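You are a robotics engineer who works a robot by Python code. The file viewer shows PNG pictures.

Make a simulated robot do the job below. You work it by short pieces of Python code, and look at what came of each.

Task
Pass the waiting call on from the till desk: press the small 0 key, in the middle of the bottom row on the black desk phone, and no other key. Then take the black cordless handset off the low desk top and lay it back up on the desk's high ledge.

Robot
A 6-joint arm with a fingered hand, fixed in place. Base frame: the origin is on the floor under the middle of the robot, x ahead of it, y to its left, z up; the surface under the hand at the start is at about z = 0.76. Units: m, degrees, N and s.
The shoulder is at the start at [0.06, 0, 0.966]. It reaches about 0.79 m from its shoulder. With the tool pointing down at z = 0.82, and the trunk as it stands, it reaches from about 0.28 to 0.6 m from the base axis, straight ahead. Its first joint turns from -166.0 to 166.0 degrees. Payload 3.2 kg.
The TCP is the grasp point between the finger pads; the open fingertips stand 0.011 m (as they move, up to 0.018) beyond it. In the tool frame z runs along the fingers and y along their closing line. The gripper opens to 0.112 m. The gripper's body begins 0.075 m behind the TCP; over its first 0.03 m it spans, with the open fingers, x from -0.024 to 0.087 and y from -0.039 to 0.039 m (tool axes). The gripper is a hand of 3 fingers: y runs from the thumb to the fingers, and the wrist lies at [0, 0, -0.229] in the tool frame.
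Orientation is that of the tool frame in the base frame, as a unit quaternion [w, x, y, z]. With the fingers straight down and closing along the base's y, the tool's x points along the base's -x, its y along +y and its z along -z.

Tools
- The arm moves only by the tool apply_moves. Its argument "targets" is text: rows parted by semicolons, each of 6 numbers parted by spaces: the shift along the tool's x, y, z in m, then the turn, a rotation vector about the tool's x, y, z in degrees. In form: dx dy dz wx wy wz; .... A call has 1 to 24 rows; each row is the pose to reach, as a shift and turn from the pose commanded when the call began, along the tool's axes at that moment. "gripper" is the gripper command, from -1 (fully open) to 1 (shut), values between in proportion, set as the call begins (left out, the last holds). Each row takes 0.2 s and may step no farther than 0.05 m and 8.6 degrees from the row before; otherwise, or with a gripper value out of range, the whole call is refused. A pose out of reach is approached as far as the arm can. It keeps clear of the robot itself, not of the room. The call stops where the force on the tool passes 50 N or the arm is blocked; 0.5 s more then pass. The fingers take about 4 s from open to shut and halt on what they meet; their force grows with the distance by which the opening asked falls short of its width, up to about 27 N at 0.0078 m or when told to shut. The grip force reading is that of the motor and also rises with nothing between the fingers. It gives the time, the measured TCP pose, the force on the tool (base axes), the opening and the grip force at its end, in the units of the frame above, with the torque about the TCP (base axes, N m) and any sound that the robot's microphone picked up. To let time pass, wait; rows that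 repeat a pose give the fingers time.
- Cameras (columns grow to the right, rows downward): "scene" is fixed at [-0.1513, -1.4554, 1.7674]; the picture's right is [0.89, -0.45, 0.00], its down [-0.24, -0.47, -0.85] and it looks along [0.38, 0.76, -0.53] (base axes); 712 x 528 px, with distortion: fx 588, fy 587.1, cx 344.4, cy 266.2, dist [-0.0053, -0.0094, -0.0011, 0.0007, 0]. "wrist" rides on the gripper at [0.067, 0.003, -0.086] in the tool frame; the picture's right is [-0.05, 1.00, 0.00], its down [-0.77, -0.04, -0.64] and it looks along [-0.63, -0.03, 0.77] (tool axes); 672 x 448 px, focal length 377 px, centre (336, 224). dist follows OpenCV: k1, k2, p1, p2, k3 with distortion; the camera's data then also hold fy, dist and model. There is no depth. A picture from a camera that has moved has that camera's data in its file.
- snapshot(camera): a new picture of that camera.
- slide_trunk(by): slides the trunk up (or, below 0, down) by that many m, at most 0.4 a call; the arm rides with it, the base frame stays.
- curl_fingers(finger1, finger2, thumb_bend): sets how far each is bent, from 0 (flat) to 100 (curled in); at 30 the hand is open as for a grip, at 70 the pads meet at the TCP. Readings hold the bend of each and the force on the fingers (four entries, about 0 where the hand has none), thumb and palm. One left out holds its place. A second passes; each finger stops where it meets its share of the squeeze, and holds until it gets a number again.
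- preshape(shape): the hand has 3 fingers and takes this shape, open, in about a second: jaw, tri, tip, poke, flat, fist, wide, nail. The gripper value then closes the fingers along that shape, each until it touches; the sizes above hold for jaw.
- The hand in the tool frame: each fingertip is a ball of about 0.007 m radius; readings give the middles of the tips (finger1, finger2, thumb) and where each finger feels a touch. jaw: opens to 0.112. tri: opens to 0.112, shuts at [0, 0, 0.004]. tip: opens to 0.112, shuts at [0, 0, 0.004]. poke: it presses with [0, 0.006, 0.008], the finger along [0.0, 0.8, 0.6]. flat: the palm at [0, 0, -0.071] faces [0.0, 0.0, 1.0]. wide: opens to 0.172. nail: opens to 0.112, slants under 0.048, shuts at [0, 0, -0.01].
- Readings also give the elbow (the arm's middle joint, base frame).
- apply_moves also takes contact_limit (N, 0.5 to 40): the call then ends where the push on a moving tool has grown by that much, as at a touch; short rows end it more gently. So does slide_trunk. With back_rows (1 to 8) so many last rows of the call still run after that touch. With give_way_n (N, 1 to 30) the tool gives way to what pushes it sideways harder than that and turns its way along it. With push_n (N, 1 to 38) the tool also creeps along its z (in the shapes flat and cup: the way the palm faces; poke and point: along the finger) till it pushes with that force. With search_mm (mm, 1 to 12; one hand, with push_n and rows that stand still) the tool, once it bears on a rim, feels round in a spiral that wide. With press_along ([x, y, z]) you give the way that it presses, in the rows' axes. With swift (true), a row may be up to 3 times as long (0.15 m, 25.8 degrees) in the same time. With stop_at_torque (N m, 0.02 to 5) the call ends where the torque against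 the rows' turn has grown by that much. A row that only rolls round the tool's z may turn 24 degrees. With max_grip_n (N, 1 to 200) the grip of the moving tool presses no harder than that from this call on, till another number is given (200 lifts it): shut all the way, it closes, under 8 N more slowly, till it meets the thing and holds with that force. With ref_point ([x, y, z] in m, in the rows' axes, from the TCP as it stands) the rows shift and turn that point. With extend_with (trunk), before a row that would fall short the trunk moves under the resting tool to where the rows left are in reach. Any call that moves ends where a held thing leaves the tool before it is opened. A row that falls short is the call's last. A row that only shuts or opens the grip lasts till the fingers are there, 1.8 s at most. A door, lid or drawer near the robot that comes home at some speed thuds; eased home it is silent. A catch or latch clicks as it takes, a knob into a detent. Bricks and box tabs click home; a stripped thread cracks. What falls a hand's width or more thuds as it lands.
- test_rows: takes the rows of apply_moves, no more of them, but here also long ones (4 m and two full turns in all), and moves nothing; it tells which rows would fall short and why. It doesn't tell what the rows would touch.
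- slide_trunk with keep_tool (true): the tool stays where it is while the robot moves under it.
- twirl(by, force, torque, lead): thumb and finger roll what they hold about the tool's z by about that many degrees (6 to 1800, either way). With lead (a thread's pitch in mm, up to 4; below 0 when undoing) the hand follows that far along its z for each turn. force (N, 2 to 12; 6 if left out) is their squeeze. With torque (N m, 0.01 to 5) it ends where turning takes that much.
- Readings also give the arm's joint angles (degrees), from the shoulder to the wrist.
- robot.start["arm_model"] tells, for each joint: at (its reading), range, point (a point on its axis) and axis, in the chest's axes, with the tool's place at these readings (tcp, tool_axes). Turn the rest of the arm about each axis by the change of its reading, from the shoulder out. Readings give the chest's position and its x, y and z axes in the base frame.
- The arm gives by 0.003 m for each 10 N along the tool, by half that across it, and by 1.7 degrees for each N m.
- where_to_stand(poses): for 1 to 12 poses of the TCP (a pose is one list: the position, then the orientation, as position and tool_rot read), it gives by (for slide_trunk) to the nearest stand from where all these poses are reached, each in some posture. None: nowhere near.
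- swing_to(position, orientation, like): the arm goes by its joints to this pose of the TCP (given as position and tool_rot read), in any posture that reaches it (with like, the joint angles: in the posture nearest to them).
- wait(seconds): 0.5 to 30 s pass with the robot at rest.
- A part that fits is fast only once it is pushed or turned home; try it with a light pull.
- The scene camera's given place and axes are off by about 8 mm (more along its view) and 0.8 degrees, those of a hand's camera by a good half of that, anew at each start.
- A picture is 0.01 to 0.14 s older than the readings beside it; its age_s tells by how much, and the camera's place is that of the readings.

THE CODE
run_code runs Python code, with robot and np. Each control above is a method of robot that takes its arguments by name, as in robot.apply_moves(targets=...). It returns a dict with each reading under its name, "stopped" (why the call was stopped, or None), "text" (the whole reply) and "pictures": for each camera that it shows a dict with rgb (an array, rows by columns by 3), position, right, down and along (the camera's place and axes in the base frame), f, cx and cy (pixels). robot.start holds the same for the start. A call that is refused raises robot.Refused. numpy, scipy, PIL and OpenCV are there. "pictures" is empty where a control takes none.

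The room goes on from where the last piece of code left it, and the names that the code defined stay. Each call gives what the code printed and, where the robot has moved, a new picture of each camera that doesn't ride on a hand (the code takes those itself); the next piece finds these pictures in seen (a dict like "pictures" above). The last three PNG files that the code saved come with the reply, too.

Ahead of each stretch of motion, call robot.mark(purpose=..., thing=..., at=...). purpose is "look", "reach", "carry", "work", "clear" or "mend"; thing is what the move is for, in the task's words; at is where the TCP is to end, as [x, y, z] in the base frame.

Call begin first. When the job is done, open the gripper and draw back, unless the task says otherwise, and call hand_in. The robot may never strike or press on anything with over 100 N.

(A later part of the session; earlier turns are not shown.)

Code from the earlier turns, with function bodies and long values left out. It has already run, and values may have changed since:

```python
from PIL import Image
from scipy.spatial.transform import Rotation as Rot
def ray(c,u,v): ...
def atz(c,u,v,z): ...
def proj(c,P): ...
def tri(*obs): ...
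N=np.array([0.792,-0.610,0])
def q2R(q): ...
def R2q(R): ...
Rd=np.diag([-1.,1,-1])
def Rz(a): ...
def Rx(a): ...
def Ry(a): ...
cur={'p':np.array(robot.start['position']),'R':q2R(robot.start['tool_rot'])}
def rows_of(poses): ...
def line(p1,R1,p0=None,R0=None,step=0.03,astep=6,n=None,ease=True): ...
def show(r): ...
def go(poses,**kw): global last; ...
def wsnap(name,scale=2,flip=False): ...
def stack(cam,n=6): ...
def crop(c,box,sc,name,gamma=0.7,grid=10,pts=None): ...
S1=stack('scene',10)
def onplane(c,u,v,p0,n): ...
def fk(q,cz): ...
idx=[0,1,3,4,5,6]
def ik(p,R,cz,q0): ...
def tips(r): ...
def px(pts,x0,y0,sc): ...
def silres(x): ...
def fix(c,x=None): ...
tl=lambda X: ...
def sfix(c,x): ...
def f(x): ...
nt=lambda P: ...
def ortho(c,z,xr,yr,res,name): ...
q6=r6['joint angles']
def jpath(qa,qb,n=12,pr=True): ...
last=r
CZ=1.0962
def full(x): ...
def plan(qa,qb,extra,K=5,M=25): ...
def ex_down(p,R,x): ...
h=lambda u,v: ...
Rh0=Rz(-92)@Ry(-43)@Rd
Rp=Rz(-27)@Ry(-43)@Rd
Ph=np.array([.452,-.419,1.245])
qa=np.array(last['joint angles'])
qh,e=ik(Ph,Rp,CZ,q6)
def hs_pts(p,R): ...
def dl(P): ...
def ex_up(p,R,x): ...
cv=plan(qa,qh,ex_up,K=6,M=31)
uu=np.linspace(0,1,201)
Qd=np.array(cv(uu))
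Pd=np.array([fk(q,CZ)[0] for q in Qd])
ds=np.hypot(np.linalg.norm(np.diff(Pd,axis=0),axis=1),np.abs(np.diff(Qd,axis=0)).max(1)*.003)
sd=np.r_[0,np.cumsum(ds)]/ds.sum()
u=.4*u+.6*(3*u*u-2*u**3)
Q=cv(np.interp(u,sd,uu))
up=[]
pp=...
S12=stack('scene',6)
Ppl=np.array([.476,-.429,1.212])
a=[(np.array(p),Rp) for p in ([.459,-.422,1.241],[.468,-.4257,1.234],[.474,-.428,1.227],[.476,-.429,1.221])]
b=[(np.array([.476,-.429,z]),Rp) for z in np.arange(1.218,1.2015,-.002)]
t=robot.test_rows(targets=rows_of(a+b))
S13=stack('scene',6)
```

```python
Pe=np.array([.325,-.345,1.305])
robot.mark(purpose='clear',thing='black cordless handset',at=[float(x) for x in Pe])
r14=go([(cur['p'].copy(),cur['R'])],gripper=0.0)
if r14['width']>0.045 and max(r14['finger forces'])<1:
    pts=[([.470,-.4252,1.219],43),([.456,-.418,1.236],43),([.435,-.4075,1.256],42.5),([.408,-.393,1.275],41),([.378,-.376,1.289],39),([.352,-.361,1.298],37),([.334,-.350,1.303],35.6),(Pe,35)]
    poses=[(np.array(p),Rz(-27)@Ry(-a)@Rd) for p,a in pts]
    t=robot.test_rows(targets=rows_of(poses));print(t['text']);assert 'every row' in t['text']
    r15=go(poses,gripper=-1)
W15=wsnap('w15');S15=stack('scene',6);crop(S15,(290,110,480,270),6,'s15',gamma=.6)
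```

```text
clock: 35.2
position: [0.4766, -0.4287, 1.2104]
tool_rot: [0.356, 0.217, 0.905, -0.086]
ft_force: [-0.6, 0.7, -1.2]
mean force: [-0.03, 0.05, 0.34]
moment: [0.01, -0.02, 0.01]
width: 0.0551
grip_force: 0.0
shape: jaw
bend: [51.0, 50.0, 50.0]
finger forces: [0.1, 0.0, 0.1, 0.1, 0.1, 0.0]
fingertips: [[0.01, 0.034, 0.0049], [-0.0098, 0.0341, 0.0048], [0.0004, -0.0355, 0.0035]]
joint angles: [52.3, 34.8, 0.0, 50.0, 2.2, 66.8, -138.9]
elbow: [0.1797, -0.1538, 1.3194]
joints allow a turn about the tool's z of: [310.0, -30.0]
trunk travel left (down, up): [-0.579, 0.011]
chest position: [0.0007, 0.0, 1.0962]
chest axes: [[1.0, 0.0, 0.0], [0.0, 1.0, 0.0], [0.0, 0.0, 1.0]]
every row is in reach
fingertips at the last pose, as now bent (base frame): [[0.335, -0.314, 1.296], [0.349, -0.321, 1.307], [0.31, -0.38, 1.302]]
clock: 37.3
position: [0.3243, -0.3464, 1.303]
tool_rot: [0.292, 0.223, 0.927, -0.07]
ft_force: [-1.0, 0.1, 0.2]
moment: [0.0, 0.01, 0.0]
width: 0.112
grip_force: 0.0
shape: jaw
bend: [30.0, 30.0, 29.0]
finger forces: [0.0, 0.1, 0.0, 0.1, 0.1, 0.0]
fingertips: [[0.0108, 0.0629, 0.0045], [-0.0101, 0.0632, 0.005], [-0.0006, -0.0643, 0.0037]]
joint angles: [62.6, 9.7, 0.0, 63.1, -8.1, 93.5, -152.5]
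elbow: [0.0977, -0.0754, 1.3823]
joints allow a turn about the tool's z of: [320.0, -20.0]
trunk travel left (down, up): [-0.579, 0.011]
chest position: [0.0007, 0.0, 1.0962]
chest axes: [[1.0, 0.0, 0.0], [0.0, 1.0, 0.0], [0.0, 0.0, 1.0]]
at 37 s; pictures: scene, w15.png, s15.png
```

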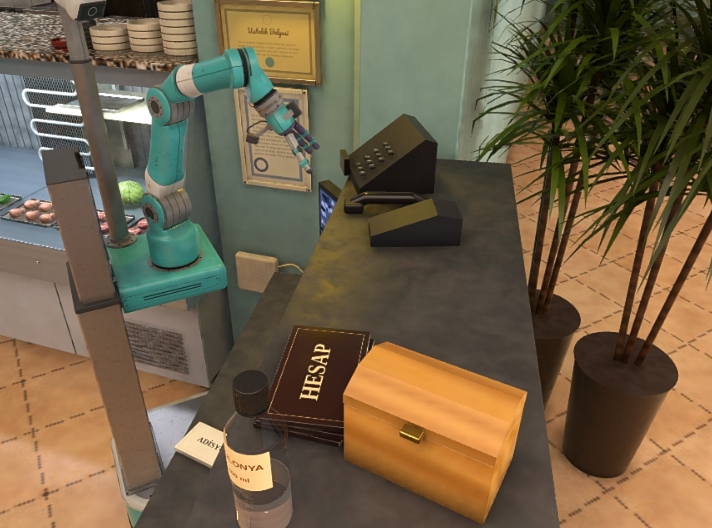

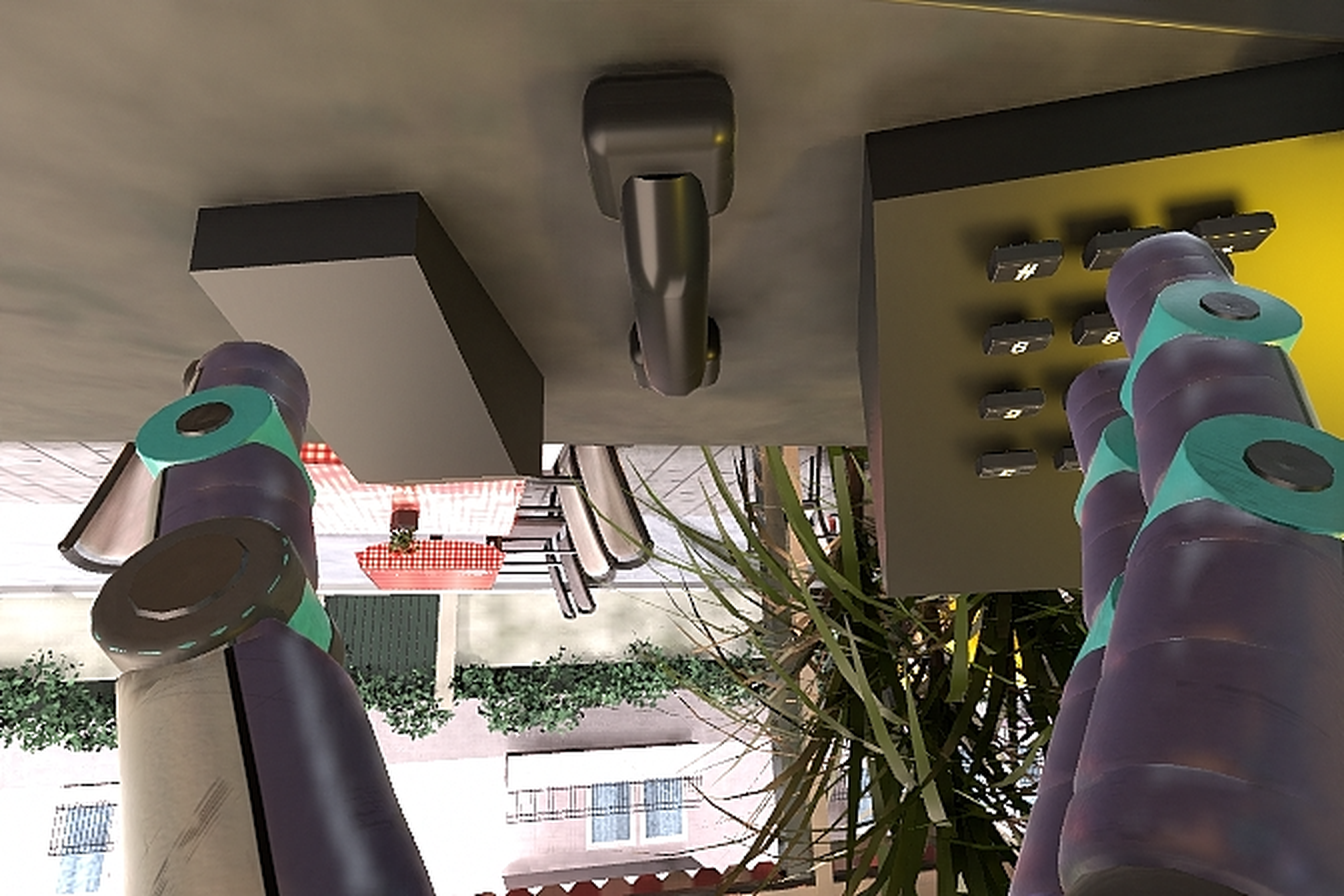

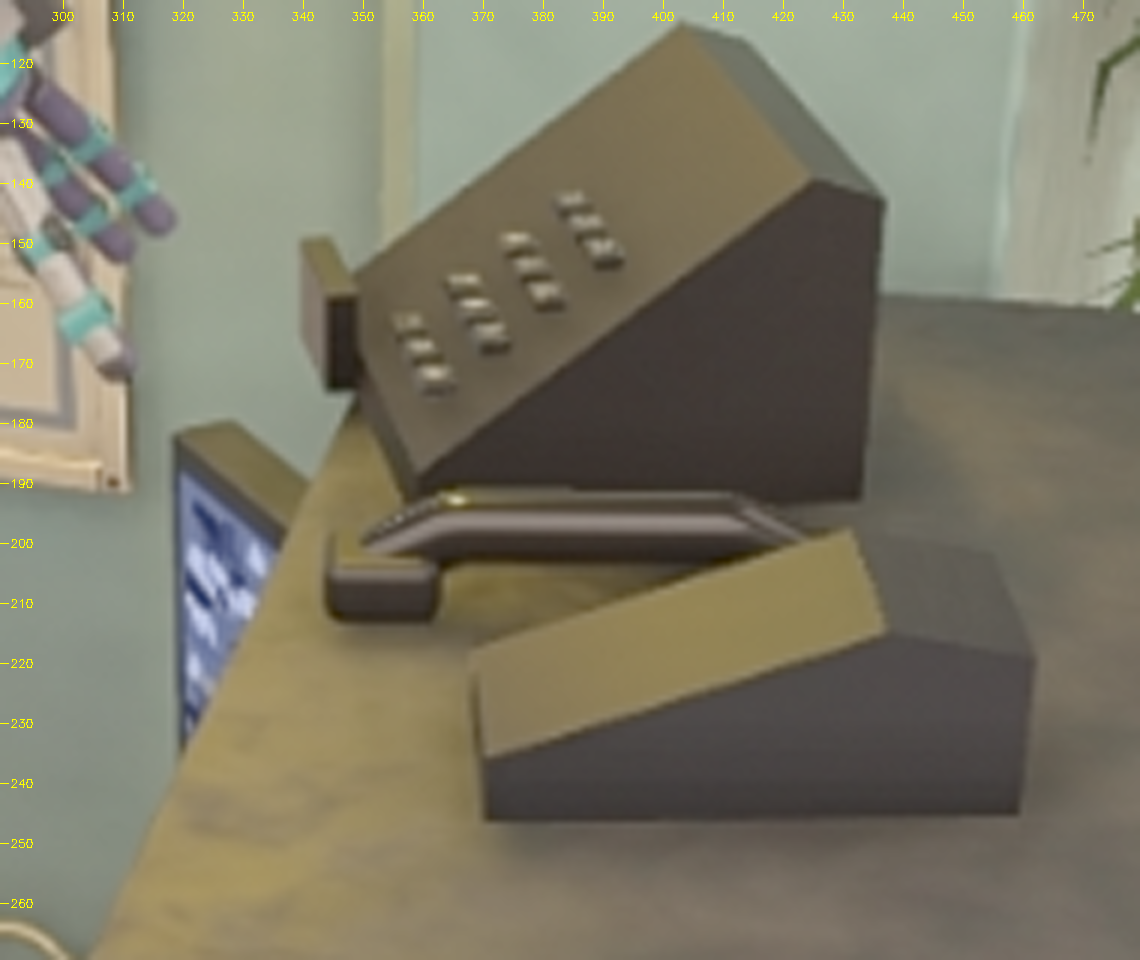

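```python
A=S1['rgb'];B=S15['rgb'];B=B*A.mean()/B.mean()
Image.fromarray(np.clip(np.abs(A-B)*5,0,255).astype(np.uint8)).resize((1068,792)).save('diff.png')
F15=fix(W15);print('near end inside the edge by',[round(float(atz(F15,*h(u,v),1.18)@N-.517),3) for u,v in [(600,77),(718,71)]])
```

```text
near end inside the edge by [0.037, 0.03]
at 37 s; pictures: diff.png
```

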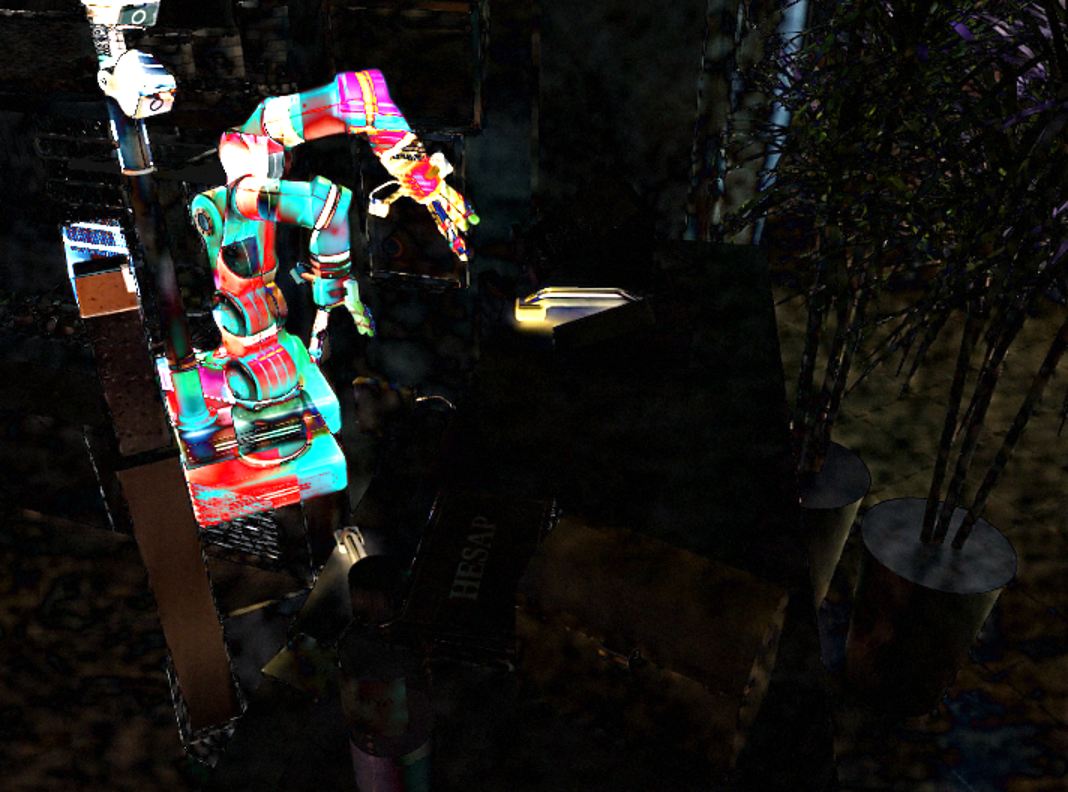

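Request:
hand_in()

```text
Handed in.
```

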